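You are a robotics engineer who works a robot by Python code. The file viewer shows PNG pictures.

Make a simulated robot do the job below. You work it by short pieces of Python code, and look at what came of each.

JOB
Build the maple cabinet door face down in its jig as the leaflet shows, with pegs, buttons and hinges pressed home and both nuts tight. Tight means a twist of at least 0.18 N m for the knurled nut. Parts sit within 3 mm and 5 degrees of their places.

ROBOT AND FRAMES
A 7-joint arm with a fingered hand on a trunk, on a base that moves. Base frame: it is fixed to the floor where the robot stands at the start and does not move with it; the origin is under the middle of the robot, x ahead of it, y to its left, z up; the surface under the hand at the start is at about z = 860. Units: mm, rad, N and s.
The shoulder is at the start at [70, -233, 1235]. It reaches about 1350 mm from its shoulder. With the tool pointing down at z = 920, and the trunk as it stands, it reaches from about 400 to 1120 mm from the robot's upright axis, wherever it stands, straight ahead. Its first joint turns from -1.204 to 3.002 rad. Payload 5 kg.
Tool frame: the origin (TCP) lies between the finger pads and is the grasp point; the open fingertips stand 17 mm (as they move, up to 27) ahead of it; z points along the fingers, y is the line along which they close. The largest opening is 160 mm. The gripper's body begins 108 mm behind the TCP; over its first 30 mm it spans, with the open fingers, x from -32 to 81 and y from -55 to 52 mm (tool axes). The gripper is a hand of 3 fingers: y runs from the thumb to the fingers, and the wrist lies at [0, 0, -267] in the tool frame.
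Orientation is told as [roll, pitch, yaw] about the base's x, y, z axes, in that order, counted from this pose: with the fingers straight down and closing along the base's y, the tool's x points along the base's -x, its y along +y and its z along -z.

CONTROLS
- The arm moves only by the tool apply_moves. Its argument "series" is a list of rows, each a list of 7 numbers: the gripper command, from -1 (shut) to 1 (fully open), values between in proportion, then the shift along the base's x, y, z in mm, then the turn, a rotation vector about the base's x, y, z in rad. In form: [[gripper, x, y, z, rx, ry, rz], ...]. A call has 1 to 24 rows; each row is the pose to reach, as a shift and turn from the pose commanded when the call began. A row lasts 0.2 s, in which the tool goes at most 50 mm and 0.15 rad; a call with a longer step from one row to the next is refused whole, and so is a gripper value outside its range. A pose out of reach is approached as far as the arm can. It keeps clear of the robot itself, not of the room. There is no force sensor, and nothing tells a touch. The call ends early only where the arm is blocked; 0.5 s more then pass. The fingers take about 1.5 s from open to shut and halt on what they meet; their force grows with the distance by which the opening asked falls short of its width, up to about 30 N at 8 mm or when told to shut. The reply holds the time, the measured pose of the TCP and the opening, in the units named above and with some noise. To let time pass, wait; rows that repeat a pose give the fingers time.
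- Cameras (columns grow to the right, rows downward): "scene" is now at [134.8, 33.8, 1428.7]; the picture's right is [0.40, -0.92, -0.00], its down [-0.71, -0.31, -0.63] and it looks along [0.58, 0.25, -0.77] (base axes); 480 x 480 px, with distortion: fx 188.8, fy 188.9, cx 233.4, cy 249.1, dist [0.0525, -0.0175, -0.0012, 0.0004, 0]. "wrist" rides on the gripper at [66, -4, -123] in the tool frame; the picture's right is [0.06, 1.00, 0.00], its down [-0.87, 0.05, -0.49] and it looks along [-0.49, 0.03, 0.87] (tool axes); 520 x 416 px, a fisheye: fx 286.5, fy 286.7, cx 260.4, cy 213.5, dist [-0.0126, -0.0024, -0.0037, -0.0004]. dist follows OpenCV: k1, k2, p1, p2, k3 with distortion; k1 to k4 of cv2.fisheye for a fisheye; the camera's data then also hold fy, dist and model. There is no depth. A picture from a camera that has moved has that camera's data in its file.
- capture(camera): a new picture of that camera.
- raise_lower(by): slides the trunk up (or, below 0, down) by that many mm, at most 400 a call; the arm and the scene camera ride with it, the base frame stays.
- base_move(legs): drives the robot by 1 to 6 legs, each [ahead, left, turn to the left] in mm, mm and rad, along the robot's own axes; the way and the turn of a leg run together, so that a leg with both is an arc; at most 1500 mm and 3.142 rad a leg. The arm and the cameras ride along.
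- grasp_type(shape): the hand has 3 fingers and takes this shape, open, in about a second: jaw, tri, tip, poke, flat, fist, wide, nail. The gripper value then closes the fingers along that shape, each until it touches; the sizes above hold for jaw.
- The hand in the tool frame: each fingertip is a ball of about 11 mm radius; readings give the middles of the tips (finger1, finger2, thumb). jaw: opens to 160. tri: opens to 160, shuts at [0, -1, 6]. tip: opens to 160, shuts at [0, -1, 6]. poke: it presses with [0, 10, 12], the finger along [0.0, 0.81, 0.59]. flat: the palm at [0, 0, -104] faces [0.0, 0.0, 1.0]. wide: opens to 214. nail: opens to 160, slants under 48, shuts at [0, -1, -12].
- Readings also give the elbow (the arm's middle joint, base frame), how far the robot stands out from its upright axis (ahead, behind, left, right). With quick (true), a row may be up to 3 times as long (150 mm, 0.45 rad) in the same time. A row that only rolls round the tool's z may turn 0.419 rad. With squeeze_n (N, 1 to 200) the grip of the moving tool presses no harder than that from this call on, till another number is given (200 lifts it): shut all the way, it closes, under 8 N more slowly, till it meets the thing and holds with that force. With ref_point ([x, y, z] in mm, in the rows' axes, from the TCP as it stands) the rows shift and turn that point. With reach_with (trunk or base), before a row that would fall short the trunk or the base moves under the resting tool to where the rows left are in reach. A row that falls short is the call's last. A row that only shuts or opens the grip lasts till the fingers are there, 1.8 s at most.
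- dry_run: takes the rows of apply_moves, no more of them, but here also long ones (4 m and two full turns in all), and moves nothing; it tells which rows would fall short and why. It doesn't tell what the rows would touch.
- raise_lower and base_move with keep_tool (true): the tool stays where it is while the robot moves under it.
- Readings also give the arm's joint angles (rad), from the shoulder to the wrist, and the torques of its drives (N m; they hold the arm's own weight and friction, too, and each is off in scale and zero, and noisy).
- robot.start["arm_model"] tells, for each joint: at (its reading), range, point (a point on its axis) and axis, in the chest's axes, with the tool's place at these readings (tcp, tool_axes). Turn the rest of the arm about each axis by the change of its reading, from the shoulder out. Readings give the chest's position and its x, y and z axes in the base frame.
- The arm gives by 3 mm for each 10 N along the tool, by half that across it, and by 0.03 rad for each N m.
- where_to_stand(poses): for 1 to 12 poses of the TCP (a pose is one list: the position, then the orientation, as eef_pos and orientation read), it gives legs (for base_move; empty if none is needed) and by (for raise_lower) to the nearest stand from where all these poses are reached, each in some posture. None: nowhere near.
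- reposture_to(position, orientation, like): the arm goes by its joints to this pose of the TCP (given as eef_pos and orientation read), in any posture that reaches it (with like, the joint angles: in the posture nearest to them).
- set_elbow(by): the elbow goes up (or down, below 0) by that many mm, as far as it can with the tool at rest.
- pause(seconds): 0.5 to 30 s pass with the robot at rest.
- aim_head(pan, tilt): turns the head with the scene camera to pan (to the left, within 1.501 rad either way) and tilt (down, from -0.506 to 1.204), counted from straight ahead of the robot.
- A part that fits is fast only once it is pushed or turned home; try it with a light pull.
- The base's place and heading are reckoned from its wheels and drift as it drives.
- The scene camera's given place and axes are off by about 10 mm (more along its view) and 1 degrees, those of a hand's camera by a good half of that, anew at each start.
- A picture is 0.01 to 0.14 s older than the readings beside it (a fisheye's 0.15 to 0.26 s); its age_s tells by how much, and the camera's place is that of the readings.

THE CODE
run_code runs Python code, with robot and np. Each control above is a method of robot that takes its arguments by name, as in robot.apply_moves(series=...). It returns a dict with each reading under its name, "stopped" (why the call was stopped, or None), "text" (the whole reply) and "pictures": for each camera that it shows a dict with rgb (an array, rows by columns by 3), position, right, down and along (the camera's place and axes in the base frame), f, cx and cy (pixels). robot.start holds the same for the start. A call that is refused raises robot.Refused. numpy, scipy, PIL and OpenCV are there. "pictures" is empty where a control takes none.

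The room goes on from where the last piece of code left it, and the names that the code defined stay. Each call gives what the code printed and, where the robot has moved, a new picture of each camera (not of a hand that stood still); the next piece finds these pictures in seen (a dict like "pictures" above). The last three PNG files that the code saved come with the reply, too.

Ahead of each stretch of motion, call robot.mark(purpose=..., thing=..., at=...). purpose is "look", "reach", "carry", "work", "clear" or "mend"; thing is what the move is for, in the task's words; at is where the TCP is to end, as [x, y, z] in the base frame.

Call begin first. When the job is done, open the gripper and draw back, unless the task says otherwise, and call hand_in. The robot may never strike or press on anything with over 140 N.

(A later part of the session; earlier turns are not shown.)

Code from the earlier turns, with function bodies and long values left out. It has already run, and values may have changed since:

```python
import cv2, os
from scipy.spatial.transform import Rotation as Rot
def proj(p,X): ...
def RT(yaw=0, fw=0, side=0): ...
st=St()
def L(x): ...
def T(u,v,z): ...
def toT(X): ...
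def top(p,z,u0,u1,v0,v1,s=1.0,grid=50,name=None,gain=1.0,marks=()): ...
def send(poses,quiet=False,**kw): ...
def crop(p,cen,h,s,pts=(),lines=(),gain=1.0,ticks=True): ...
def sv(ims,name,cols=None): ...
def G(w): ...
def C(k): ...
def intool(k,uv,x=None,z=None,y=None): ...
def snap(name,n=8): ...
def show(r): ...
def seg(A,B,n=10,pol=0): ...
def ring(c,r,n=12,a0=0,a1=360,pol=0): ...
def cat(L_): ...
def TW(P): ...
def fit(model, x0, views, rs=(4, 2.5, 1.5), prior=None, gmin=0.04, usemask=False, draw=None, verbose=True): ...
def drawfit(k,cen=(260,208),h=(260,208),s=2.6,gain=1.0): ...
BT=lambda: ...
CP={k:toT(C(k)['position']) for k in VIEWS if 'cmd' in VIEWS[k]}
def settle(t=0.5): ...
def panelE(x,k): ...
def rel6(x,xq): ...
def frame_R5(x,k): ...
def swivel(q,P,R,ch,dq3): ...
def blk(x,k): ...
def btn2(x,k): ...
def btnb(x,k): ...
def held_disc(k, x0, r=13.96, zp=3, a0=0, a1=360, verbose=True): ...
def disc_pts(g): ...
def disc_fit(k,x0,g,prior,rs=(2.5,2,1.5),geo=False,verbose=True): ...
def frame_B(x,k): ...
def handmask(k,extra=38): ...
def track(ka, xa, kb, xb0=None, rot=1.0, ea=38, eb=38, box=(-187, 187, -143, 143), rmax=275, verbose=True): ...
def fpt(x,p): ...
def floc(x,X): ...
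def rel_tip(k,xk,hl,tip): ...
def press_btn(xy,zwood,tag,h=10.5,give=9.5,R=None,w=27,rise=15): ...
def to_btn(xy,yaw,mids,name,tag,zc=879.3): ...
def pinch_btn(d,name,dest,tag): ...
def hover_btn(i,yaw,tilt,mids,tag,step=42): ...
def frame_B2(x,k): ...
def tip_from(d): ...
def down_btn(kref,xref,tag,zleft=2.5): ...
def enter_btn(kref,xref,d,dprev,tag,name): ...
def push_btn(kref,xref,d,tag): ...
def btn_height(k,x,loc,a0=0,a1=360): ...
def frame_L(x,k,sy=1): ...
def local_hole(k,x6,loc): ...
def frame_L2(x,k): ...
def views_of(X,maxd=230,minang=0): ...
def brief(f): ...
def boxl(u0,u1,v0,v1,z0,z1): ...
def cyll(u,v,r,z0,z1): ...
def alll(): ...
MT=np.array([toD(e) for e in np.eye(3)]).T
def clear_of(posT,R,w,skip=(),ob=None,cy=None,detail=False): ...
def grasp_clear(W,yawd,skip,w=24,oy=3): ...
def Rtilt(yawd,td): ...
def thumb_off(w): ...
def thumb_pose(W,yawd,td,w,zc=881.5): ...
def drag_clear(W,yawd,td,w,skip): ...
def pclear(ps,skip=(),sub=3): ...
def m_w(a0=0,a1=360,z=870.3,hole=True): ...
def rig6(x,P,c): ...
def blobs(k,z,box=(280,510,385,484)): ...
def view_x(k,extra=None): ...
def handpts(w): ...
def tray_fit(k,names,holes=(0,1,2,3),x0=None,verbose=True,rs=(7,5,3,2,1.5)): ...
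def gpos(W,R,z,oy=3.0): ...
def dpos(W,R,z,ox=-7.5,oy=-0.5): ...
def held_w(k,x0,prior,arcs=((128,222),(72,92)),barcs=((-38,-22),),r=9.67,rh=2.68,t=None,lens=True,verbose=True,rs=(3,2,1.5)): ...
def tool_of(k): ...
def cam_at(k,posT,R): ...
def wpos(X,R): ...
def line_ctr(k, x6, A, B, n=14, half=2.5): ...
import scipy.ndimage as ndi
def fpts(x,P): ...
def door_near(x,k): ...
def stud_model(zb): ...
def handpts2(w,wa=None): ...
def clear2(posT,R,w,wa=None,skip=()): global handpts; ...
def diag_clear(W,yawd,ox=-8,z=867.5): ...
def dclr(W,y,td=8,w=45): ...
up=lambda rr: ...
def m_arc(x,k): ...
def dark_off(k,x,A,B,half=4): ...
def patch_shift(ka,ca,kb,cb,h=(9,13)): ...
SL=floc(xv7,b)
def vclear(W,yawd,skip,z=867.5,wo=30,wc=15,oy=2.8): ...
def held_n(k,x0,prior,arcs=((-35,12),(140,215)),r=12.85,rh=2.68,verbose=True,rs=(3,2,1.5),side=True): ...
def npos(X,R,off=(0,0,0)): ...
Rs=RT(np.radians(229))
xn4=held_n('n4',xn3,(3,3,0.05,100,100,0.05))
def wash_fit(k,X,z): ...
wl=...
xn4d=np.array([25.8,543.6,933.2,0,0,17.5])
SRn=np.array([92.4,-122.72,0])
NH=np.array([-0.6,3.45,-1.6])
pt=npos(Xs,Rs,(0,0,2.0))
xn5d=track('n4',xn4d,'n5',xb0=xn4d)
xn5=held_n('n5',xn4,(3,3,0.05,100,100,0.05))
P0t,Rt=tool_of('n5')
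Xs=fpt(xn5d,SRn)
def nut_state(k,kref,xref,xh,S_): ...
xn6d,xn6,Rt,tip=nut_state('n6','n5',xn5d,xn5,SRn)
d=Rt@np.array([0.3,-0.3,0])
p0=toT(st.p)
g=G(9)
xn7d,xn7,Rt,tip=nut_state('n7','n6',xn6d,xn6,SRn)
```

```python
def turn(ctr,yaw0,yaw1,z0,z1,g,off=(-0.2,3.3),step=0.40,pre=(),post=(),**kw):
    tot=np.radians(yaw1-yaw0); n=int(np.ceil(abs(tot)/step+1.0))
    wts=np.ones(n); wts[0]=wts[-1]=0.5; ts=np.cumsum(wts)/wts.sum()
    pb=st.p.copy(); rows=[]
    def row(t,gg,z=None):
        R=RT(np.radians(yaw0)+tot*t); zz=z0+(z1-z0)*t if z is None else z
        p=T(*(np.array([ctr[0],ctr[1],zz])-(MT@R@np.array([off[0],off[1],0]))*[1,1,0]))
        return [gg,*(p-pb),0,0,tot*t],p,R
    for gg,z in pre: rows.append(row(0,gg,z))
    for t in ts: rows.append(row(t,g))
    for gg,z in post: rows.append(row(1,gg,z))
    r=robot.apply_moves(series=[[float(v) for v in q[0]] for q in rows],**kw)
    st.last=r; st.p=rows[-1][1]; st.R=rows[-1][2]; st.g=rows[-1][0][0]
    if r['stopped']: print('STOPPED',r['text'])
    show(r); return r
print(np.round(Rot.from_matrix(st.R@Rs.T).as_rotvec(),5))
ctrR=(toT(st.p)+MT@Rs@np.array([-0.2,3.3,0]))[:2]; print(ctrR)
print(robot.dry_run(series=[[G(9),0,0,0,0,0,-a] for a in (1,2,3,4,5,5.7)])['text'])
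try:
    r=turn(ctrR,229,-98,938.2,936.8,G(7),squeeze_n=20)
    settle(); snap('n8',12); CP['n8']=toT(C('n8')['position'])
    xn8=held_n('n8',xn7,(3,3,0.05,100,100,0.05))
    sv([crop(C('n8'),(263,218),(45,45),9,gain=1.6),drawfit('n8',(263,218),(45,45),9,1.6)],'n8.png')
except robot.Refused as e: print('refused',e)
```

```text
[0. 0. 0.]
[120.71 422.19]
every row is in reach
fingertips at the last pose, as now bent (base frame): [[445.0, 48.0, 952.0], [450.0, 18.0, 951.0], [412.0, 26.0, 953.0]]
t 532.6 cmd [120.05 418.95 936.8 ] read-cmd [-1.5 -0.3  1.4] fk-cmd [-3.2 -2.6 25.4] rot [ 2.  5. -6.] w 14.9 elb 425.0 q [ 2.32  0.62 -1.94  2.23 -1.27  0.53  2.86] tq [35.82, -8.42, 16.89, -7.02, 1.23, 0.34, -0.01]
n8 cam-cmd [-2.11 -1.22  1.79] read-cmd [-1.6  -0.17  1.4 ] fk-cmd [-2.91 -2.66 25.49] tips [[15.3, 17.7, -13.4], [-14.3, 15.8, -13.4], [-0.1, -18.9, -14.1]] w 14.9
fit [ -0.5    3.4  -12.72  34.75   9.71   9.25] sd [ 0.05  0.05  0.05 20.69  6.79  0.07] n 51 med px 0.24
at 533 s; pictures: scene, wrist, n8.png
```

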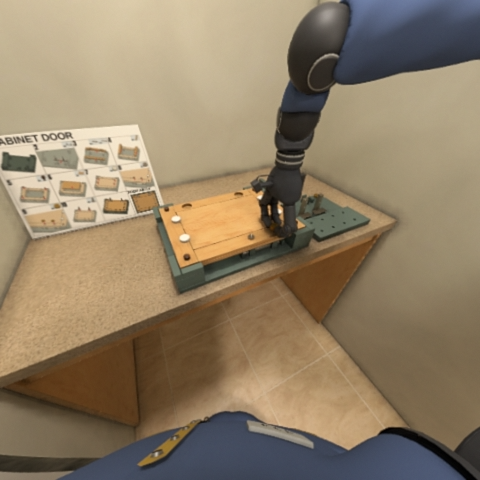

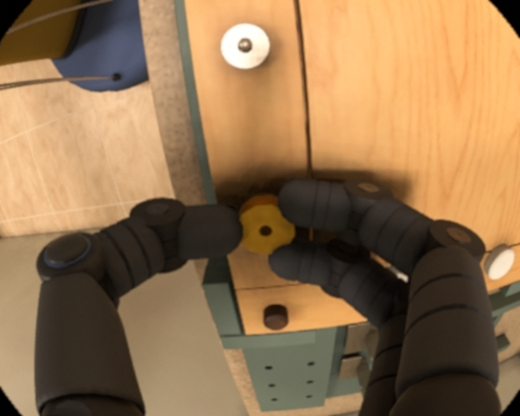

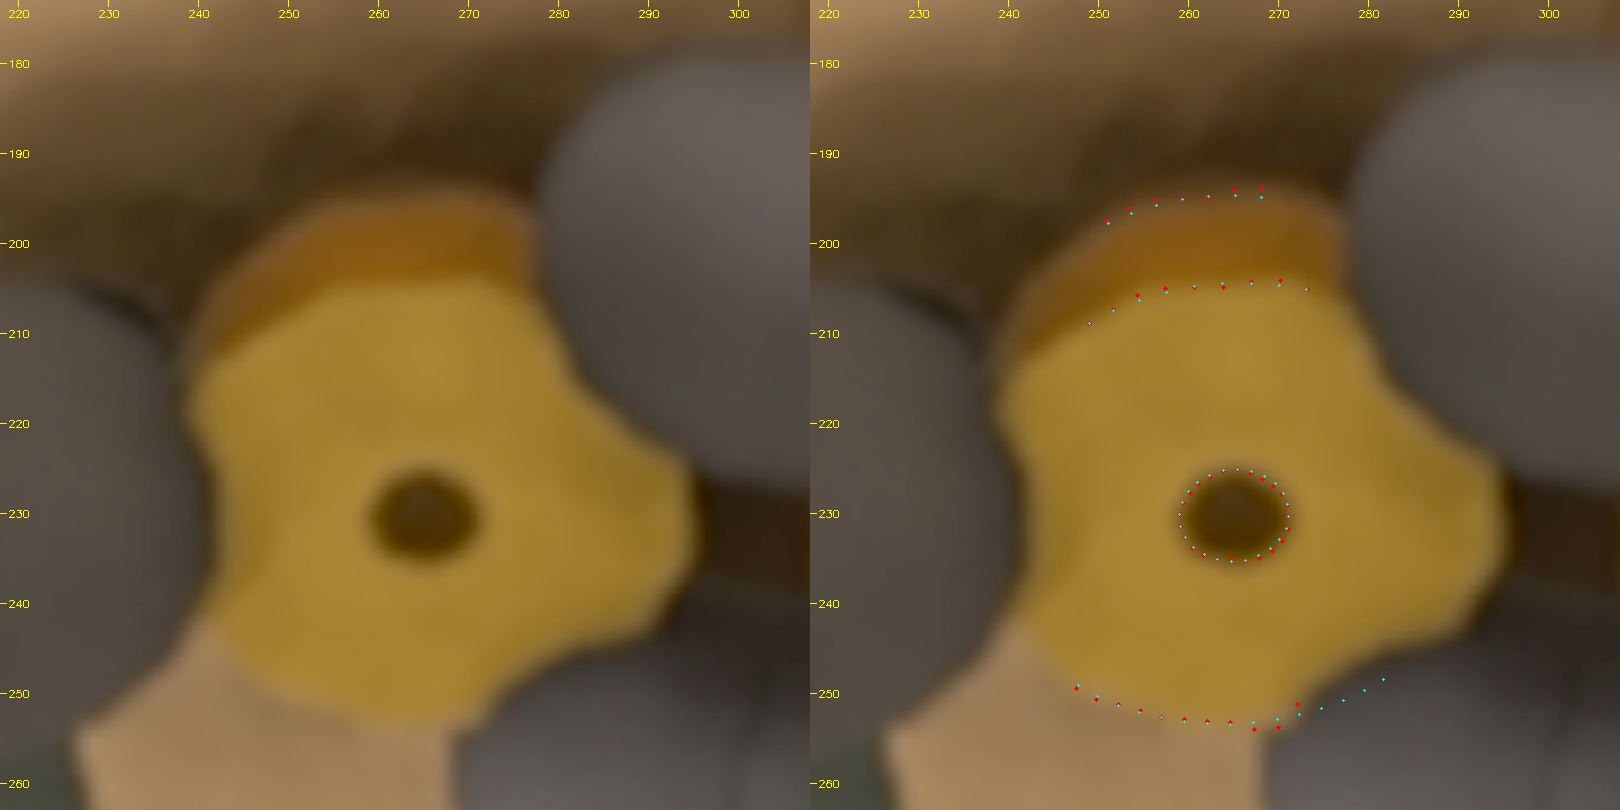

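```python
def nut_h(k,xd,S_,xh):
    # height of the nut's top over the wood, from its picture and the stud's axis
    P0t,Rt=tool_of(k); cam=CP[k]; X=P0t+Rt@np.array(xh[:3]); A=fpt(xd,S_); dvec=X-cam
    t=((A-cam)[:2]@dvec[:2])/(dvec[:2]@dvec[:2]); Q=cam+dvec*t
    return round(Q[2]-A[2],2), round(float(np.cross(np.r_[dvec[:2]/np.linalg.norm(dvec[:2]),0],Q-A)[2]),2)
print('n6',nut_h('n6',xn6d,SRn,xn6),'n7',nut_h('n7',xn7d,SRn,xn7))
r=turn(ctrR,-98,229,936.8,936.8,G(27),pre=[(G(27),936.8)])
settle(); snap('n9',12); CP['n9']=toT(C('n9')['position'])
xn9d=track('n7',xn7d,'n9',xb0=xn7d)
xn9=held_n('n9',xn7,(3,3,0.05,10,10,0.05),arcs=((-60,30),(130,260)),rs=(5,3,2,1.5))
print('n9',nut_h('n9',xn9d,SRn,xn9))
sv([crop(C('n9'),(263,218),(45,45),9,gain=1.6),drawfit('n9',(263,218),(45,45),9,1.6)],'n9.png')
```

```text
n6 (np.float64(20.28), 0.66) n7 (np.float64(19.32), 0.66)
t 538.0 cmd [118.39 419.83 936.8 ] read-cmd [-2.   0.2  0.4] fk-cmd [-4.1 -3.2 26. ] rot [-3.  3.  7.] w 27.2 elb 365.0 q [ 2.52  0.52 -2.21  2.23 -1.01  0.57 -2.81] tq [34.81, -7.25, 13.72, -8.45, -0.02, 0.07, 0.16]
n9 cam-cmd [-4.44 -0.06  0.42] read-cmd [-2.32  0.32  0.4 ] fk-cmd [-3.95 -2.66 25.99] tips [[14.7, 24.0, -11.3], [-15.1, 24.0, -12.0], [-0.2, -25.7, -12.9]] w 27.2
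track [ 26.43 543.19 932.61   2.34  -2.18  17.89] n 26657 med 0.31 rms 10.13
fit [ -2.09   4.   -12.75   4.26 -11.56   9.28] sd [0.06 0.04 0.08 8.12 6.2  0.11] n 72 med px 0.23
n9 (np.float64(19.56), 0.37)
at 538 s; pictures: scene, wrist, n9.png
```

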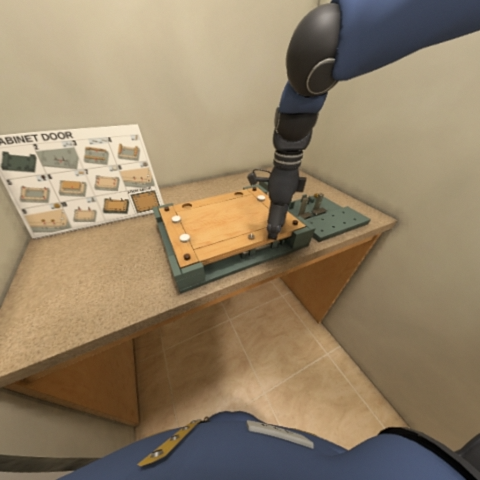

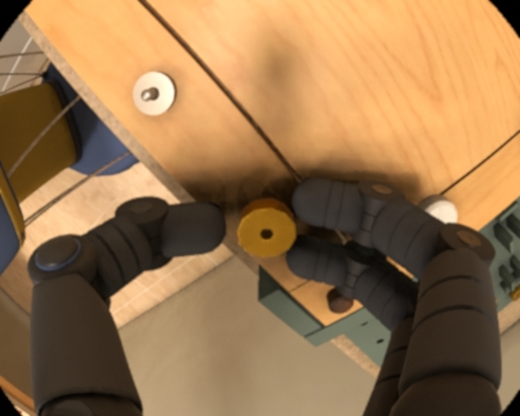

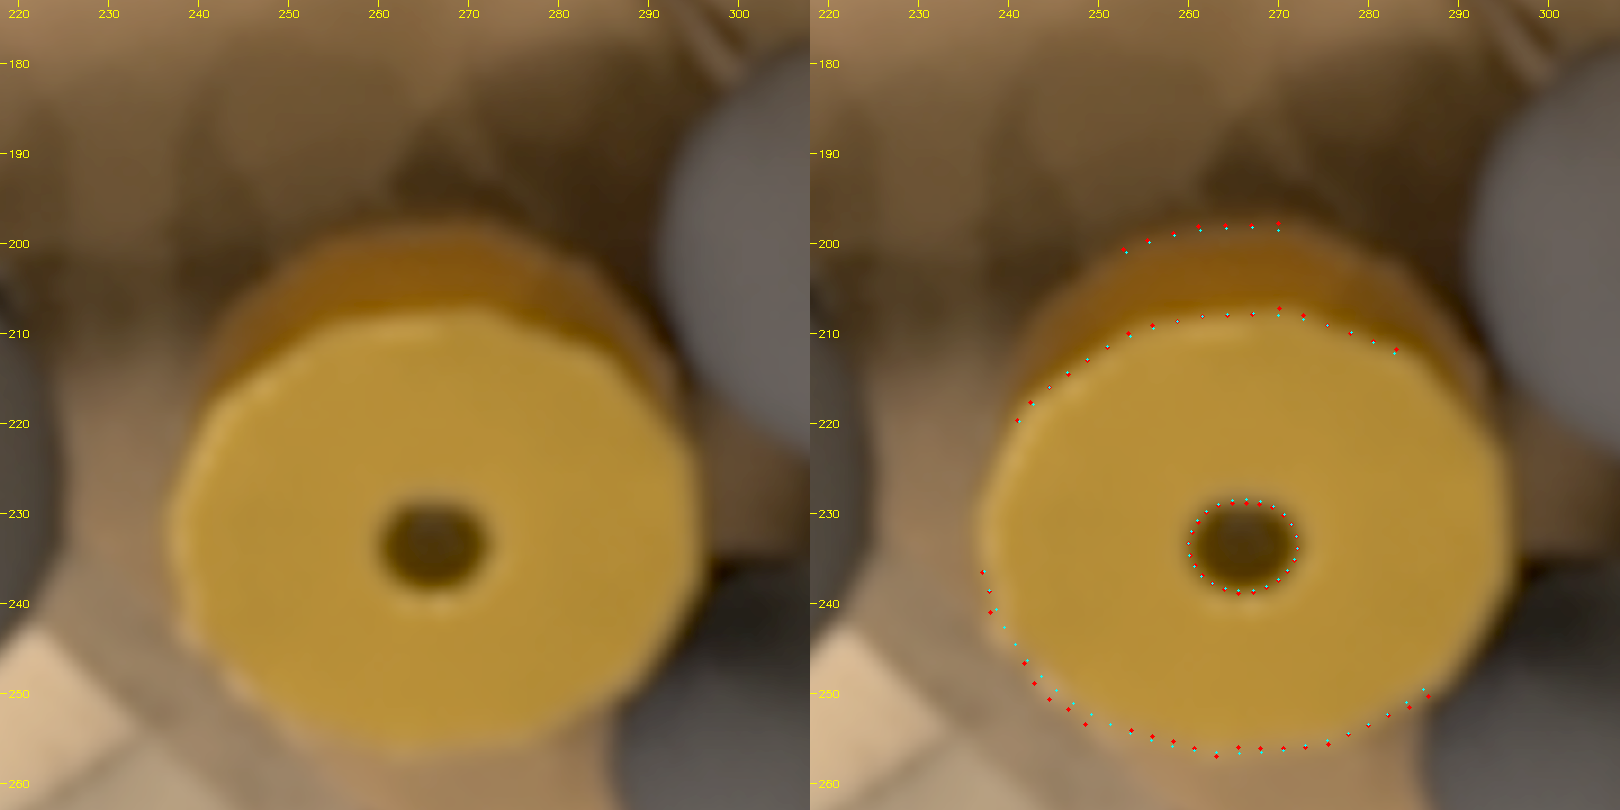

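```python
def stroke(ctr,y0,y1,zg,z0,z1,tag,sq=20):
    r=turn(ctr,y0,y1,z0,z1,G(7),pre=[(G(7),zg),(G(7),zg),(G(7),z0)],squeeze_n=sq)
    settle(); snap(tag,12); CP[tag]=toT(C(tag)['position'])
    return r
def back(ctr,y1,y0,z1,zg,tag):
    r=turn(ctr,y1,y0,zg,zg,G(27),pre=[(G(16),(z1+zg)/2),(G(27),zg)])
    settle(); snap(tag,12); CP[tag]=toT(C(tag)['position'])
stroke(ctrR,229,-98,936.8,934.2,933.4,'n10')
xn10=held_n('n10',xn9,(3,3,0.05,100,100,0.05),rs=(5,3,2,1.5))
xn8d=track('n7',xn7d,'n8',xb0=xn7d); xn10d=track('n8',xn8d,'n10',xb0=xn8d+[0,0,-1.5,0,0,0])
print('n8',nut_h('n8',xn8d,SRn,xn8),'n10',nut_h('n10',xn10d,SRn,xn10))
sv([crop(C('n8'),(263,218),(45,45),9,gain=1.6),crop(C('n10'),(263,218),(45,45),9,gain=1.6)],'n10.png')
```

```text
t 543.1 cmd [120.05 418.95 933.4 ] read-cmd [-1.1  0.5  2.3] fk-cmd [-3.3 -2.9 26.5] rot [ 5.  6. -3.] w 14.8 elb 428.0 q [ 2.33  0.62 -1.95  2.23 -1.26  0.52  2.87] tq [35.06, -8.28, 15.07, -6.62, 0.24, 0.33, 0.23]
n10 cam-cmd [-2.2   0.05  1.57] read-cmd [-1.11  0.61  2.3 ] fk-cmd [-3.09 -1.98 27.01] tips [[14.7, 16.8, -12.7], [-15.2, 16.0, -12.5], [0.4, -18.9, -14.4]] w 14.8
fit [ -3.19   3.26 -12.76  45.84 -61.23   9.3 ] sd [ 0.05  0.05  0.05 20.64  6.33  0.05] n 50 med px 0.17
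track [ 24.89 543.52 931.68   8.23  -1.59  17.79] n 16315 med 0.77 rms 9.49
track [ 25.16 543.3  931.99   6.96  -1.3   16.92] n 26394 med 0.4 rms 8.84
n8 (np.float64(21.16), -0.14) n10 (np.float64(21.02), -0.23)
at 544 s; pictures: scene, wrist, n10.png
```

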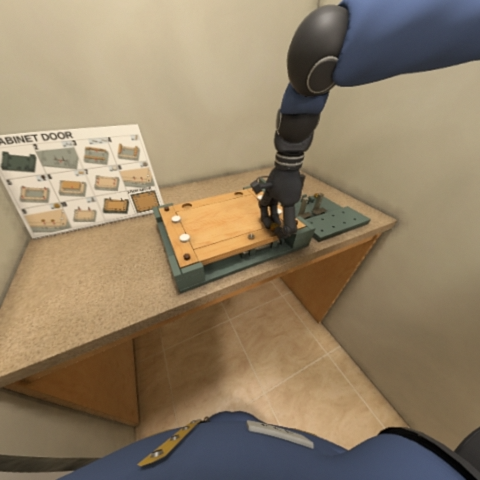

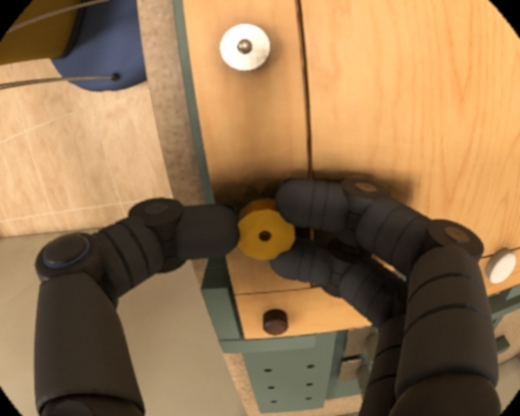

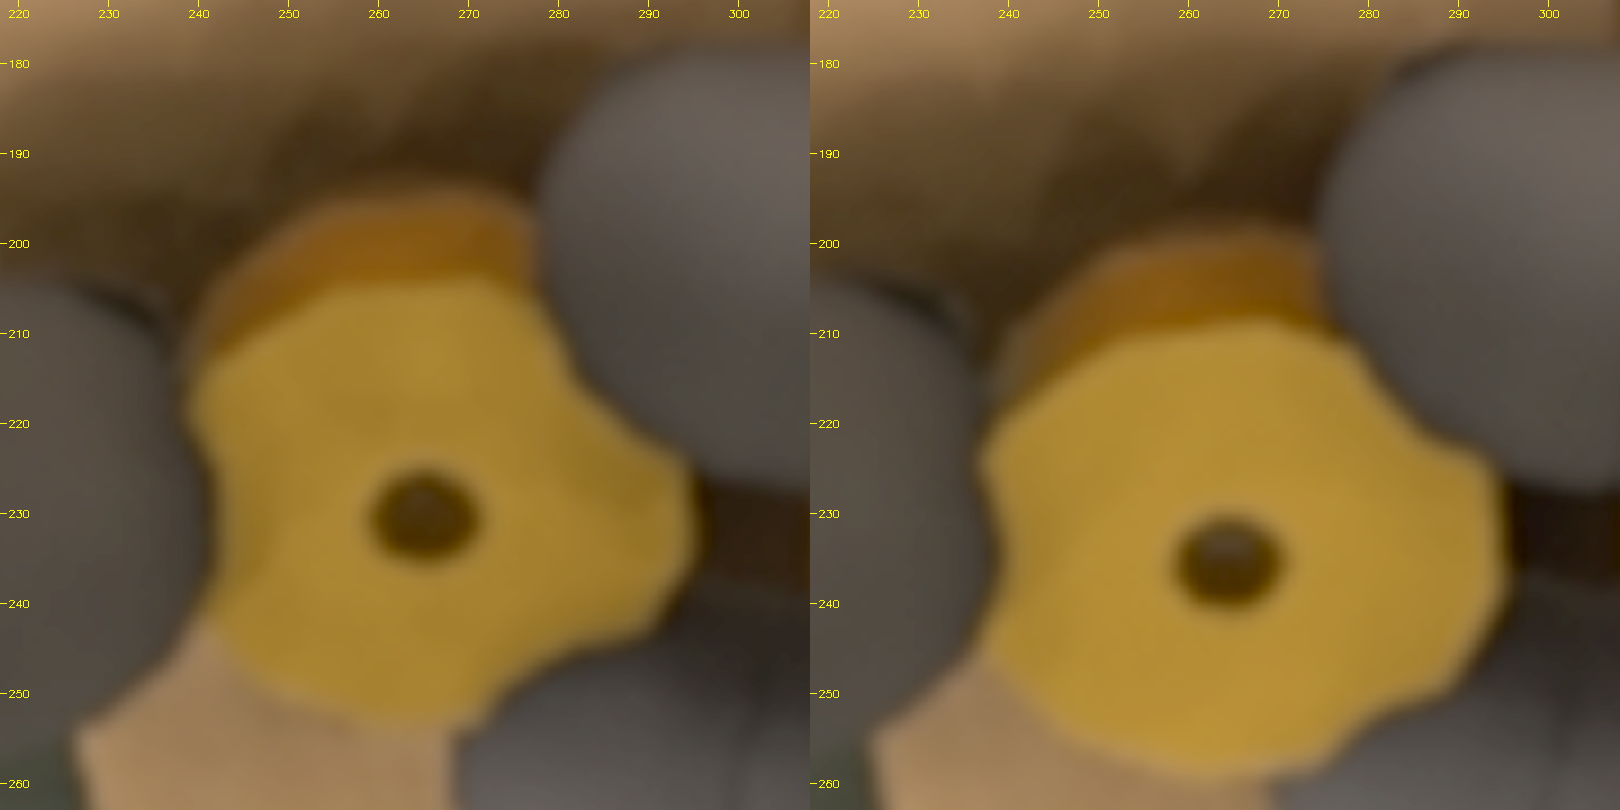

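```python
def hole_view(k,xh,s=26):
    P0t,Rt=tool_of(k); uv=proj(C(k),T(*(P0t+Rt@np.array(xh[:3]))))
    im=C(k)['rgb'].astype(float); gx,gy=np.meshgrid(np.arange(-8,8,1/s),np.arange(-8,8,1/s))
    sub=np.stack([ndi.map_coordinates(im[...,c],[gy+uv[1],gx+uv[0]],order=3) for c in range(3)],-1)
    prof=np.array([ndi.map_coordinates(im[...,c],[np.arange(-5,5.1,1)+uv[1],np.zeros(11)+uv[0]],order=3) for c in range(3)])
    print(k,'B',prof[2].round(0),'R',prof[0].round(0))
    out=np.clip(sub*np.array([2.2,2.6,4.0]),0,255).astype(np.uint8); cv2.putText(out,k,(5,20),0,0.7,(0,0,255),2)
    return out
sv([hole_view(k,x) for k,x in (('n5',xn5),('n6',xn6),('n7',xn7),('n8',xn8),('n9',xn9),('n10',xn10))],'holes.png',cols=3)
```

```text
n5 B [12.  2. -0.  0.  0.  0. -0. -0.  0. -1.  8.] R [82. 56. 44. 43. 44. 43. 43. 43. 44. 59. 90.]
n6 B [12.  1. -0.  0.  1.  1.  1.  0.  0. -1.  8.] R [74. 49. 39. 37. 37. 37. 37. 37. 38. 52. 81.]
n7 B [20.  9.  7.  5.  3.  2.  2.  0.  0. -1. 11.] R [89. 60. 46. 40. 38. 39. 39. 39. 41. 55. 89.]
n8 B [12.  2.  2.  5.  3.  2.  1. -0.  0. -0.  4.] R [81. 52. 40. 38. 36. 35. 35. 34. 37. 49. 75.]
n9 B [24. 12.  7.  6.  3.  1.  1.  0.  0. -2. 10.] R [104.  69.  49.  41.  38.  38.  39.  40.  42.  58.  97.]
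n10 B [17.  9. 10. 13.  9.  3.  1.  0.  0. -1.  5.] R [93. 60. 47. 45. 40. 35. 34. 35. 37. 51. 82.]
at 544 s; pictures: holes.png
```

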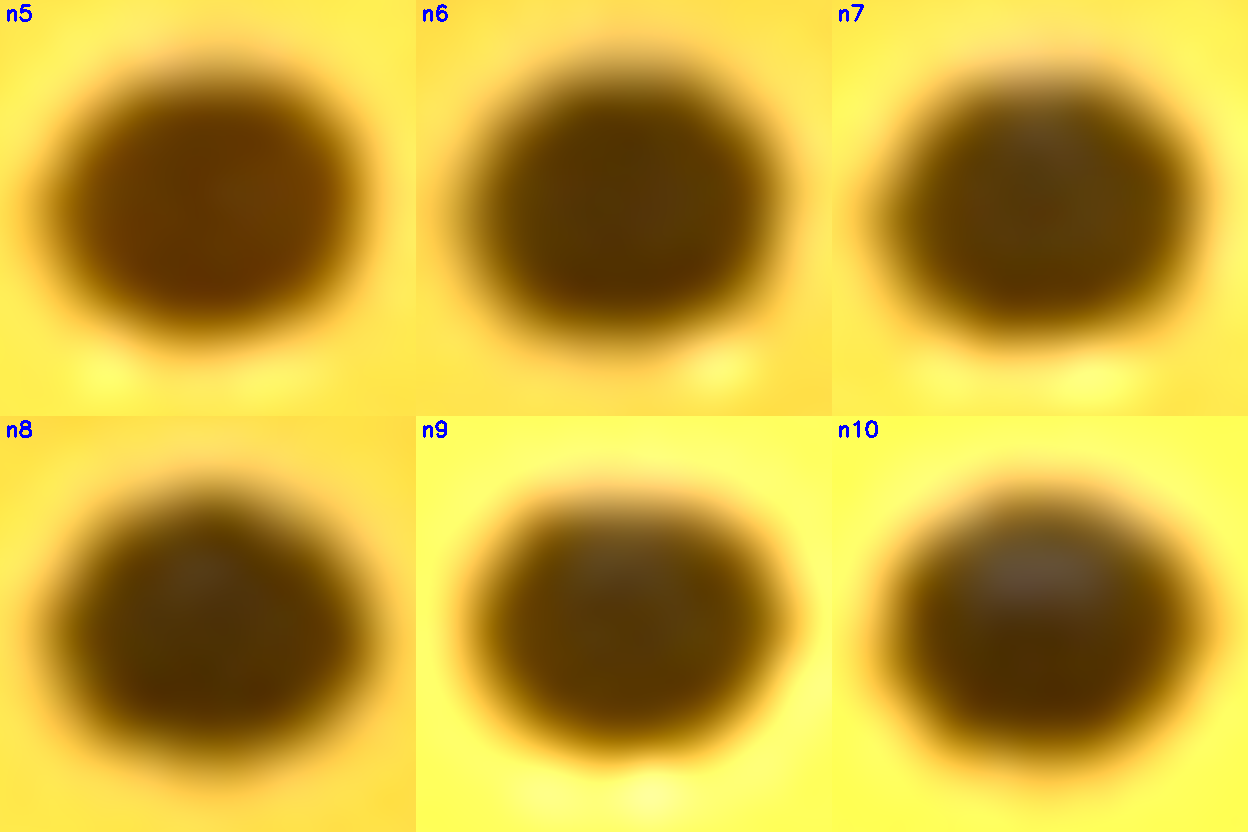

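```python
back(ctrR,-98,229,933.4,936.8,'n11')
xn11d=track('n9',xn9d,'n11',xb0=xn9d)
def poly_fit(k,X0,R_=13.1,verbose=True,ph0=None,fixz=False):
    def m(x,kk):
        L_=[]
        for i in range(12):
            a0=np.radians(x[3]+30*i); a1=a0+np.radians(30)
            A=np.array([x[0]+R_*np.cos(a0),x[1]+R_*np.sin(a0),x[2]]); B=np.array([x[0]+R_*np.cos(a1),x[1]+R_*np.sin(a1),x[2]])
            L_.append(seg(A+(B-A)*0.12,B+(A-B)*0.12,n=5))
        L_.append(ring(x[:3],2.68,n=12))
        return cat(L_)
    best=None
    for ph in ((0,7.5,15,22.5) if ph0 is None else (ph0,)):
        x=fit(m,[X0[0],X0[1],X0[2],ph],[k],rs=(3,2,1.5,1.2),prior=(3,3,0.02 if fixz else 6,10),gmin=0.015,verbose=False)
        P,Tn,_=m(x,k); uv=proj(C(k),TW(P)); uv2=proj(C(k),TW(P+0.1*Tn)); t=uv2-uv; t/=np.linalg.norm(t,axis=1)[:,None]; nn=np.c_[-t[:,1],t[:,0]]
        im=C(k)['rgb'].astype(float)
        sc=np.sqrt(sum((ndi.map_coordinates(im[...,c],(uv+0.5*nn).T[::-1],order=1)-ndi.map_coordinates(im[...,c],(uv-0.5*nn).T[::-1],order=1))**2 for c in range(3))).mean()
        if best is None or sc>best[0]: best=(sc,x)
    return fit(m,best[1],[k],rs=(1.2,),prior=(3,3,0.02 if fixz else 6,10),gmin=0.015,verbose=verbose)
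ims=[]
for k,xd in (('n9',xn9d),('n11',xn11d)):
    xh=held_n(k,xn9,(3,3,0.05,10,10,0.05),arcs=((-60,30),(130,260)),rs=(5,3,2,1.5),verbose=False); h=nut_h(k,xd,SRn,xh)
    X=poly_fit(k,fpt(xd,SRn+[0,0,h[0]])); print(k,h,'poly',floc(xd,X[:3]).round(2),round(X[3]%30,1)); ims.append(drawfit(k,(265,228),38,11,1.4))
sv(ims,'n11.png')
X=poly_fit('n3',(472.5,610,879.3-1)); X=poly_fit('v1',(471.7,609.7,877.2))
```

```text
t 547.8 cmd [118.39 419.83 936.8 ] read-cmd [-1.7 -1.1  0.9] fk-cmd [-3.8 -2.9 25.7] rot [-5.  5.  8.] w 26.6 elb 367.0 q [ 2.52  0.52 -2.21  2.23 -1.01  0.58 -2.82] tq [34.24, -7.63, 13.78, -8.0, 0.11, 0.09, 0.19]
n11 cam-cmd [-2.78 -0.84 -0.27] read-cmd [-2.12 -0.92  0.7 ] fk-cmd [-4.22 -2.82 25.54] tips [[14.4, 23.6, -11.5], [-14.5, 24.2, -12.5], [0.0, -24.8, -12.5]] w 26.6
track [ 26.26 542.91 933.04   3.03  -4.44  17.78] n 26785 med 0.24 rms 10.21
fit [121.66 422.26 951.47  14.82] sd [0.11 0.08 0.21 0.92] n 68 med px 0.14
n9 (np.float64(19.57), 0.36) poly [  93.09 -122.58   18.94] 14.8
fit [121.66 421.07 951.18 -11.3 ] sd [0.1  0.08 0.19 0.86] n 72 med px 0.12
n11 (np.float64(19.69), -0.21) poly [  93.3  -123.46   18.09] 18.7
fit [472.05 610.16 876.98  30.66] sd [0.04 0.05 0.2  0.82] n 70 med px 0.1
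fit [471.28 609.85 878.32  30.79] sd [0.08 0.04 0.24 0.87] n 72 med px 0.07
at 548 s; pictures: scene, wrist, n11.png
```

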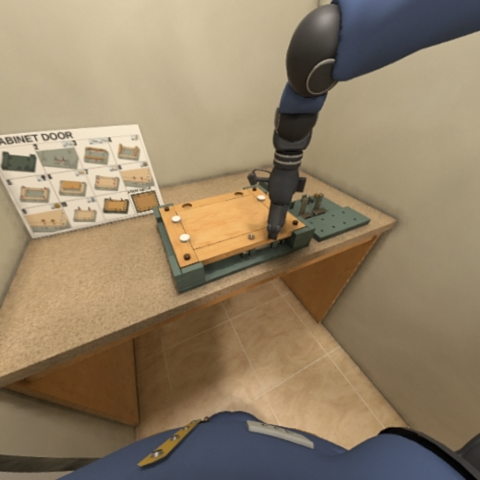

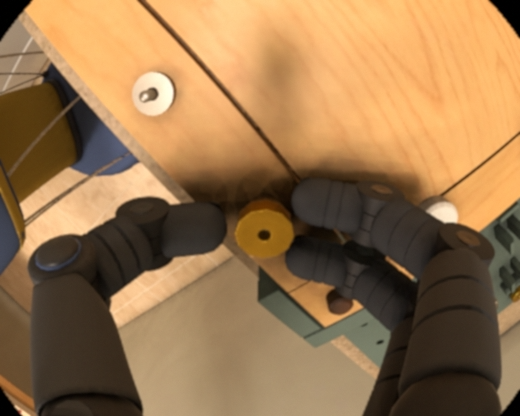

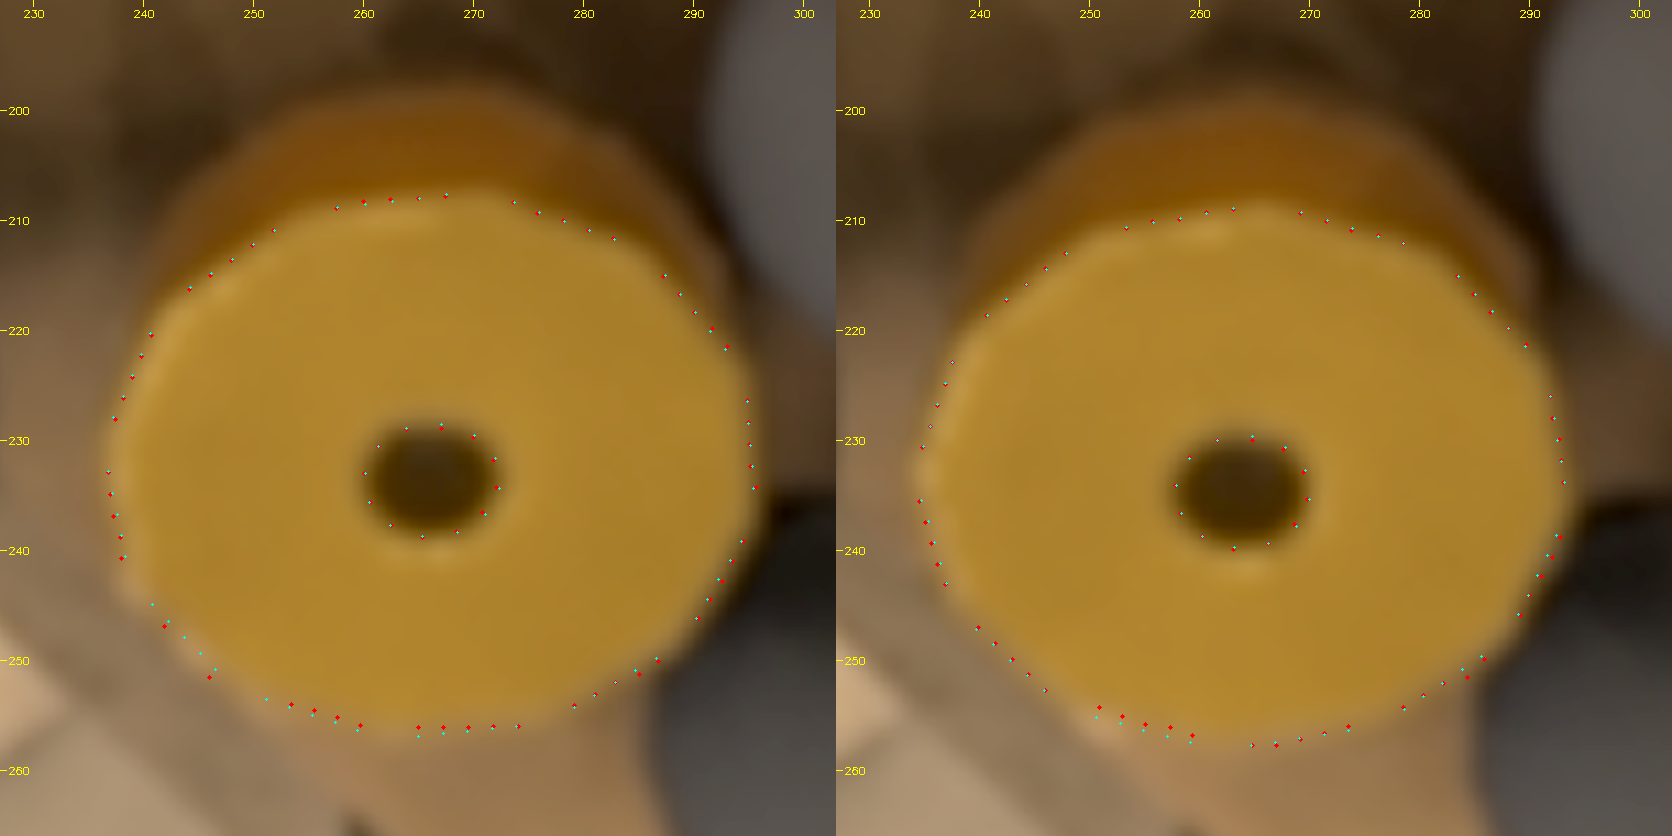

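```python
p0=toT(st.p)
send([(T(*p0),Rs,G(7))]*2+[(T(*(p0+[0,0,1.5])),Rs,G(7)),(T(*(p0+[0,0,3.0])),Rs,G(7))],squeeze_n=15)
settle(); snap('n12',12); CP['n12']=toT(C('n12')['position'])
xn12d=track('n11',xn11d,'n12',xb0=xn11d)
xn12=held_n('n12',xn9,(3,3,0.05,100,100,0.05),rs=(5,3,2,1.5)); print('n12',nut_h('n12',xn12d,SRn,xn12))
sv([crop(C('n11'),(263,218),(45,45),9,gain=1.6),crop(C('n12'),(263,218),(45,45),9,gain=1.6)],'n12.png')
```

```text
t 550.2 cmd [118.39 419.83 939.8 ] read-cmd [-1.1 -0.1 -1.7] fk-cmd [-3.2 -2.8 24. ] rot [-4.  3.  5.] w 13.4 elb 366.0 q [ 2.52  0.52 -2.21  2.23 -1.01  0.58 -2.82] tq [36.72, -6.21, 15.24, -9.1, 0.05, 0.19, 0.21]
n12 cam-cmd [-3.12 -0.24 -2.17] read-cmd [-1.09 -0.12 -1.8 ] fk-cmd [-3.31 -3.07 22.99] tips [[15.8, 15.6, -12.4], [-14.8, 16.8, -10.7], [-0.2, -20.2, -12.8]] w 12.8
track [ 25.54 542.5  935.18   4.63  -3.32  19.58] n 26418 med 0.27 rms 10.3
fit [ -1.79   2.25 -12.76  -2.01  13.4    9.32] sd [ 0.05  0.04  0.05 17.29  6.55  0.06] n 52 med px 0.16
n12 (np.float64(19.89), -0.46)
at 551 s; pictures: scene, wrist, n12.png
```

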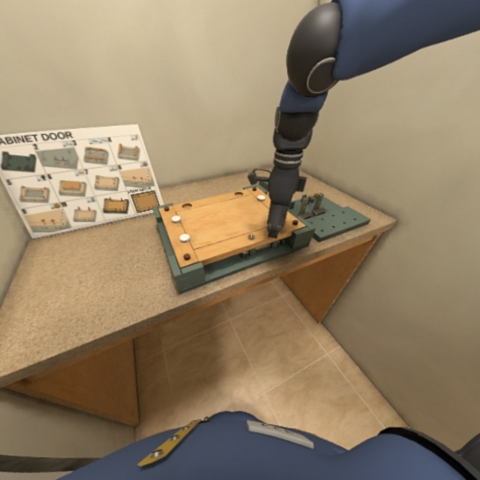

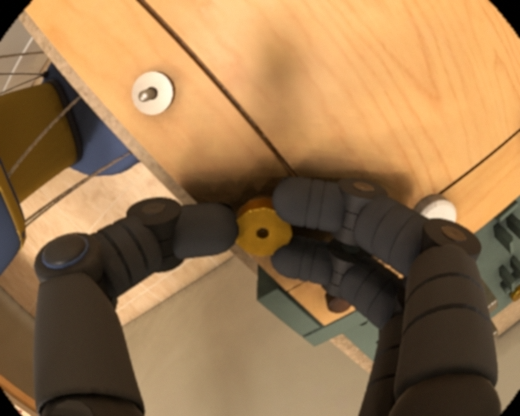

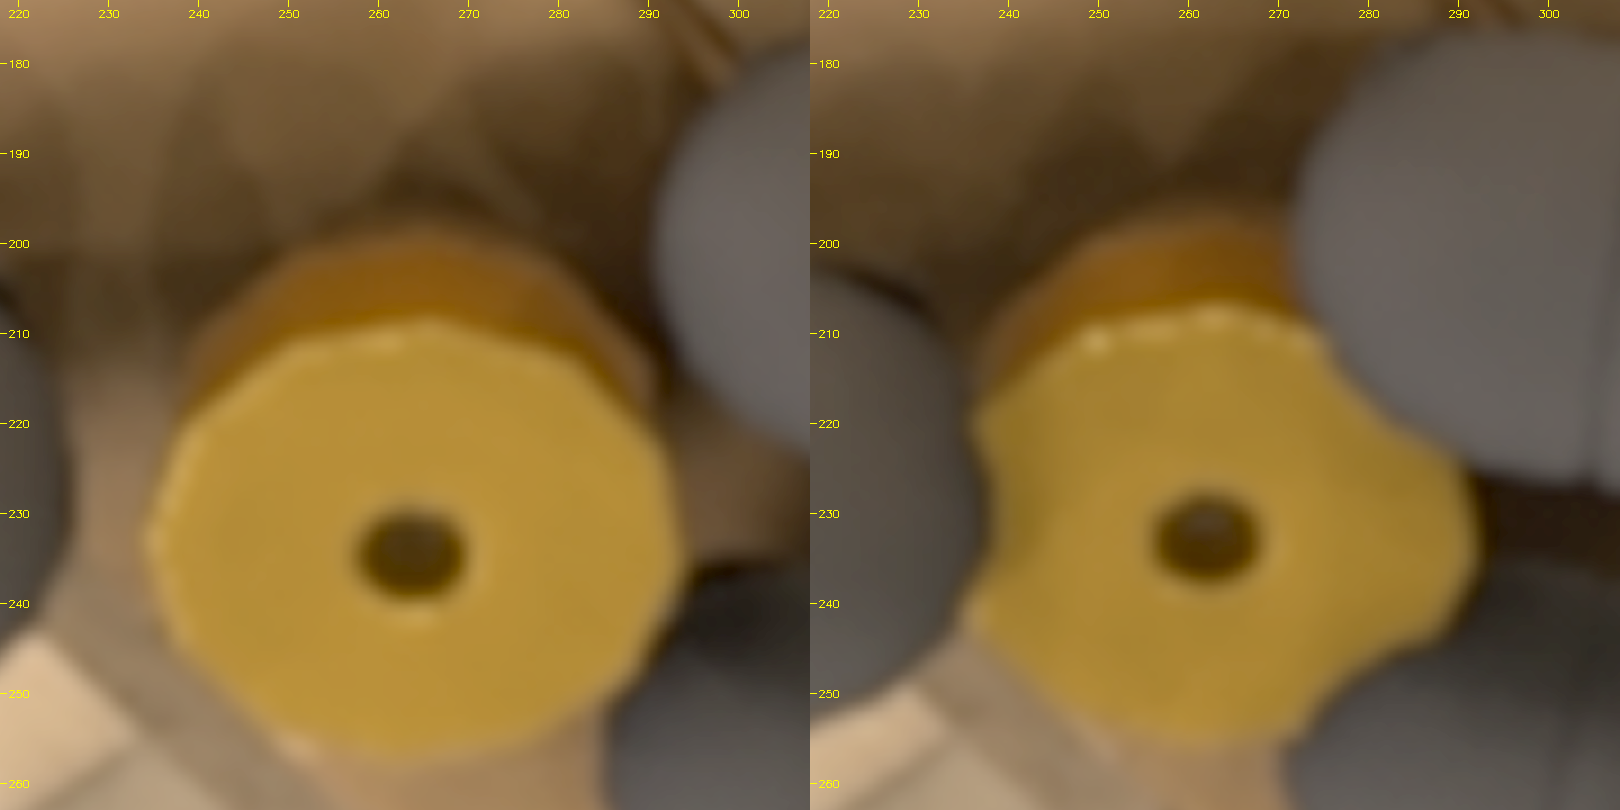

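```python
ctrR=np.array([120.8,421.8])
def tq7(n=6):
    return round(float(np.mean([robot.capture(camera='wrist')['joint torques'][6] for _ in range(n)])),2)
def cycle_back(ctr,y1,y0,z):
    return turn(ctr,y1,y0,z,z,G(27),pre=[(G(27),z)],step=0.41)
def cycle_fwd(ctr,y0,y1,z0,z1,sq=18,closed=False):
    return turn(ctr,y0,y1,z0,z1,G(7),pre=[(G(7),z0)],step=0.41,squeeze_n=sq)
r=cycle_fwd(ctrR,229,-99,936.8,936.0); print(r['joint torques'][6])
z=935.2
for i in range(2):
    if r['joint torques'][6]>0.45: break
    cycle_back(ctrR,-99,232,z)
    r=cycle_fwd(ctrR,232,-99,z,z-0.7); z-=0.6
settle(); snap('n13',12); CP['n13']=toT(C('n13')['position'])
xn13=held_n('n13',xn9,(3,3,0.05,100,100,0.05),rs=(5,3,2,1.5))
xn13d=track('n10',xn10d,'n13',xb0=xn10d); print('n13',nut_h('n13',xn13d,SRn,xn13))
sv([crop(C('n10'),(263,218),(45,45),9,gain=1.6),crop(C('n13'),(263,218),(45,45),9,gain=1.6)],'n13.png')
```

```text
t 554.7 cmd [120.09 418.57 936.  ] read-cmd [-2.2  1.   0.9] fk-cmd [-4.4 -3.  26. ] rot [ 2.  3. -6.] w 12.0 elb 425.0 q [ 2.33  0.62 -1.95  2.23 -1.26  0.53  2.89] tq [36.69, -7.26, 15.99, -6.14, 0.02, 0.97, 0.19]
0.19
t 559.5 cmd [118.61 419.32 935.2 ] read-cmd [-2.6 -0.6  0.8] fk-cmd [-3.4 -3.7 25. ] rot [-3. -0.  2.] w 27.1 elb 365.0 q [ 2.52  0.52 -2.22  2.24 -1.    0.57 -2.86] tq [34.46, -7.9, 14.12, -8.54, -0.04, 0.22, 0.21]
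t 563.8 cmd [120.09 418.57 934.5 ] read-cmd [-2.7 -0.1  0.4] fk-cmd [-4.1 -1.7 25.3] rot [ 1. -0. -0.] w 13.6 elb 424.0 q [ 2.32  0.61 -1.95  2.23 -1.26  0.52  2.88] tq [37.56, -6.67, 14.54, -7.05, -0.19, 0.34, 0.24]
t 568.6 cmd [118.61 419.32 934.6 ] read-cmd [-2.6  0.7  0.9] fk-cmd [-3.5 -2.4 27. ] rot [-4.  2.  5.] w 27.7 elb 366.0 q [ 2.52  0.52 -2.21  2.23 -1.    0.57 -2.87] tq [34.25, -6.5, 13.69, -8.3, -0.02, 0.11, 0.23]
t 573.3 cmd [120.09 418.57 933.9 ] read-cmd [-3.1 -0.4 -0.5] fk-cmd [-4.9 -3.1 24.7] rot [2. 1. 3.] w 13.6 elb 425.0 q [ 2.32  0.62 -1.94  2.23 -1.26  0.52  2.88] tq [38.92, -4.28, 13.47, -8.64, -2.68, -0.91, 0.37]
n13 cam-cmd [-4.08 -0.64  0.64] read-cmd [-3.17 -0.53 -0.7 ] fk-cmd [-4.86 -3.06 24.69] tips [[14.5, 12.8, -14.0], [-14.9, 21.3, -11.0], [-0.8, -16.5, -14.2]] w 13.6
fit [  -0.6     4.48  -12.75 -107.95  -53.21    9.28] sd [ 0.06  0.1   0.05 48.34 16.8   0.05] n 31 med px 0.46
track [ 27.57 544.24 932.86   8.73  -3.86  15.31] n 26678 med 0.37 rms 9.33
n13 (np.float64(13.78), -0.08)
at 574 s; pictures: scene, wrist, n13.png
```

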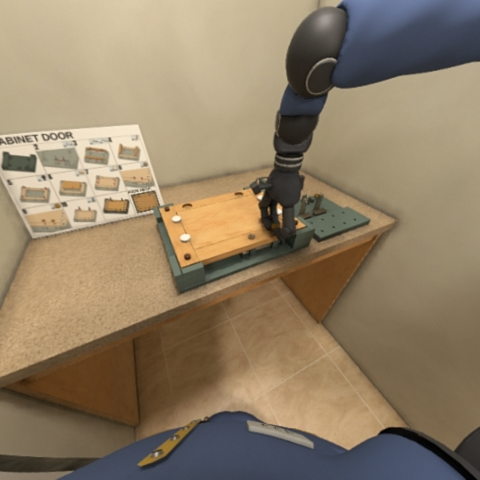

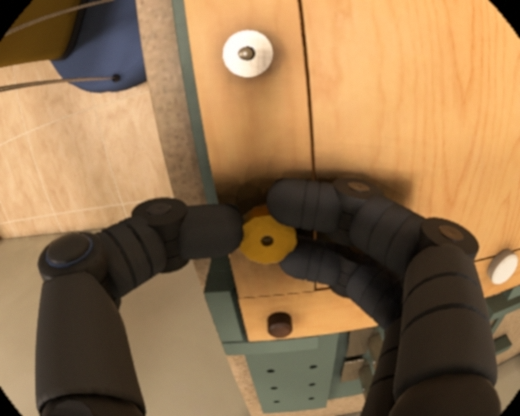

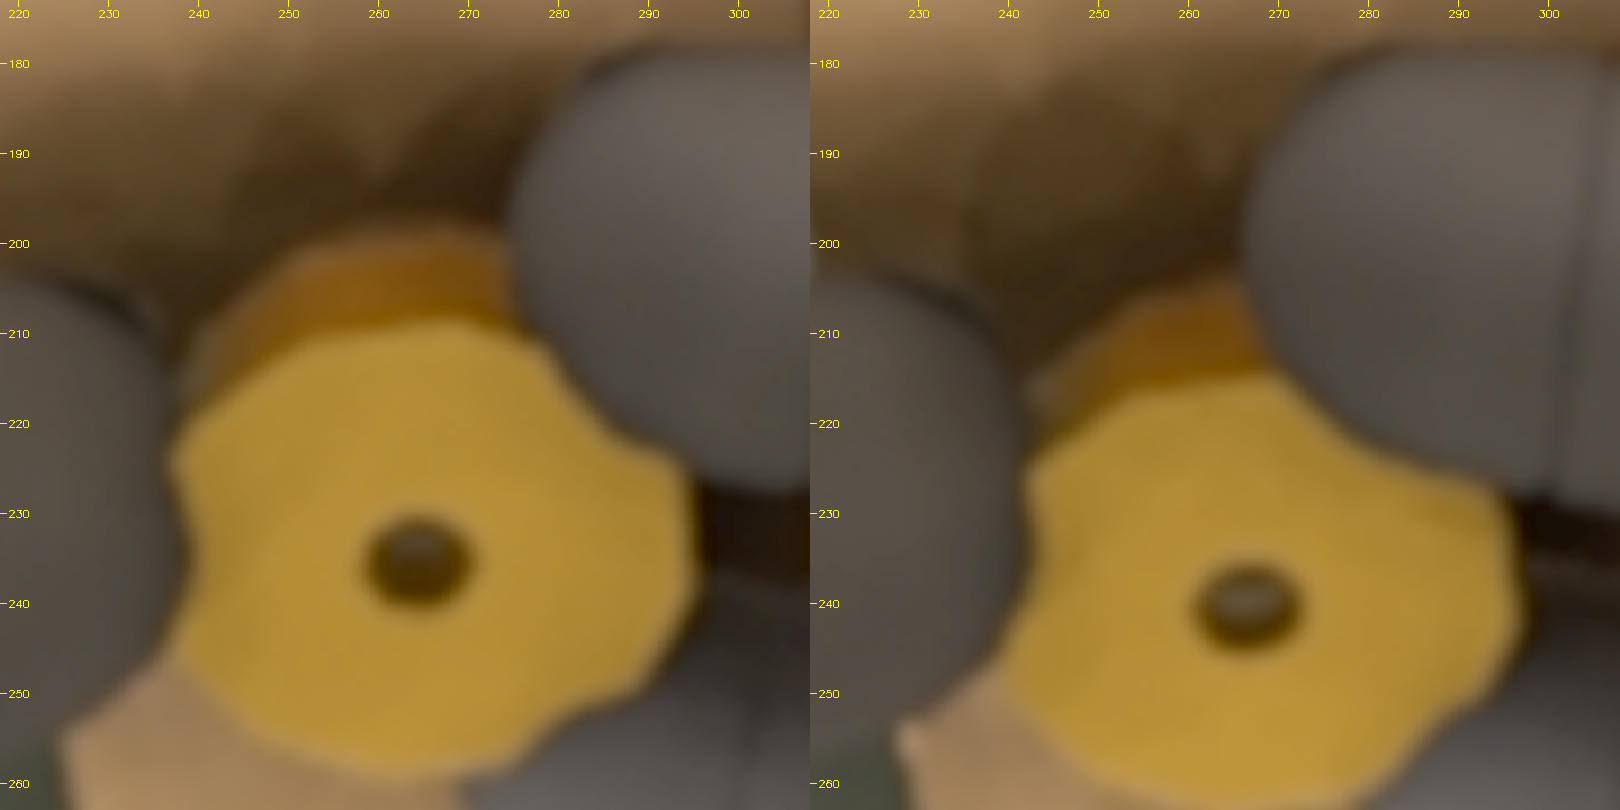

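```python
h0=intool('n13',(266.5,240.5),z=-12.75); print(h0)
xn13=held_n('n13',[h0[0],h0[1],-12.75,0,0,9.3],(3,3,0.05,20,20,0.05),arcs=((-35,0),(150,225)),rs=(3,2,1.5)); print(nut_h('n13',xn13d,SRn,xn13))
im=drawfit('n13',(265,232),40,10,1.5)
tq=np.array([robot.capture(camera='wrist')['joint torques'] for _ in range(15)]); print(tq.mean(0).round(2),tq.std(0).round(2))
wl=wash_fit('n13',fpt(xn13d,SL),fpt(xn13d,SL)[2]+4.1); print('left washer',floc(xn13d,np.r_[wl[:2],fpt(xn13d,SL)[2]]))
wl=wash_fit('n10',fpt(xn10d,SL),fpt(xn10d,SL)[2]+4.1); print('left washer n10',floc(xn10d,np.r_[wl[:2],fpt(xn10d,SL)[2]]))
sv([im,hole_view('n13',xn13),hole_view('n10',xn10)],'n13b.png')
sv([top(C(k),932.5,20,260,380,520,s=3.8,grid=20) for k in ('n10','n13')],'n13t.png')
```

```text
[ -5.82   4.42 -12.75]
fit [ -5.87   4.52 -12.76   2.38 -52.74   9.32] sd [ 0.05  0.04  0.05 12.71  6.43  0.05] n 48 med px 0.12
(np.float64(21.38), -0.59)
Traceback (most recent call last):
  File "code346", line 4, in <module>
    tq=np.array([robot.capture(camera='wrist')['joint torques'] for _ in range(15)]); print(tq.mean(0).round(2),tq.std(0).round(2))
                 ~~~~~~~~~~~~~~~~~~~~~~~~~~~~~^^^^^^^^^^^^^^^^^
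KeyError: 'joint torques'
at 574 s; pictures: none, as the robot has not moved
```

```python
print(st.last['joint torques'])
wl=wash_fit('n13',fpt(xn13d,SL),fpt(xn13d,SL)[2]+4.1); print('left washer',floc(xn13d,np.r_[wl[:2],fpt(xn13d,SL)[2]]))
wl=wash_fit('n10',fpt(xn10d,SL),fpt(xn10d,SL)[2]+4.1); print('left washer n10',floc(xn10d,np.r_[wl[:2],fpt(xn10d,SL)[2]]))
sv([im,hole_view('n13',xn13),hole_view('n10',xn10)],'n13b.png')
sv([top(C(k),932.5,20,260,380,520,s=3.8,grid=20) for k in ('n10','n13')],'n13t.png')
for k,xd,xh in (('n10',xn10d,xn10),('n13',xn13d,xn13)):
    P0t,Rt=tool_of(k); print(k,'stud in tool',(Rt.T@(fpt(xd,SRn+[0,0,15])-P0t)).round(2),xh.round(2))
```

```text
[38.06, -4.86, 12.18, -8.16, -2.58, -0.73, 0.32]
left washer [  17.24 -122.57   -0.  ]
left washer n10 [  16.58 -122.88    0.  ]
n13 B [20.  7.  9. 18. 22. 18.  8.  1. -0.  0. 11.] R [93. 60. 48. 51. 55. 52. 43. 39. 41. 61. 98.]
n10 B [17.  9. 10. 13.  9.  3.  1.  0.  0. -1.  5.] R [93. 60. 47. 45. 40. 35. 34. 35. 37. 51. 82.]
n10 stud in tool [  0.88   3.02 -12.86] [ -3.19   3.26 -12.76  45.84 -61.23   9.3 ]
n13 stud in tool [ -1.01   4.47 -13.25] [ -5.87   4.52 -12.76   2.38 -52.74   9.32]
at 574 s; pictures: n13t.png
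```

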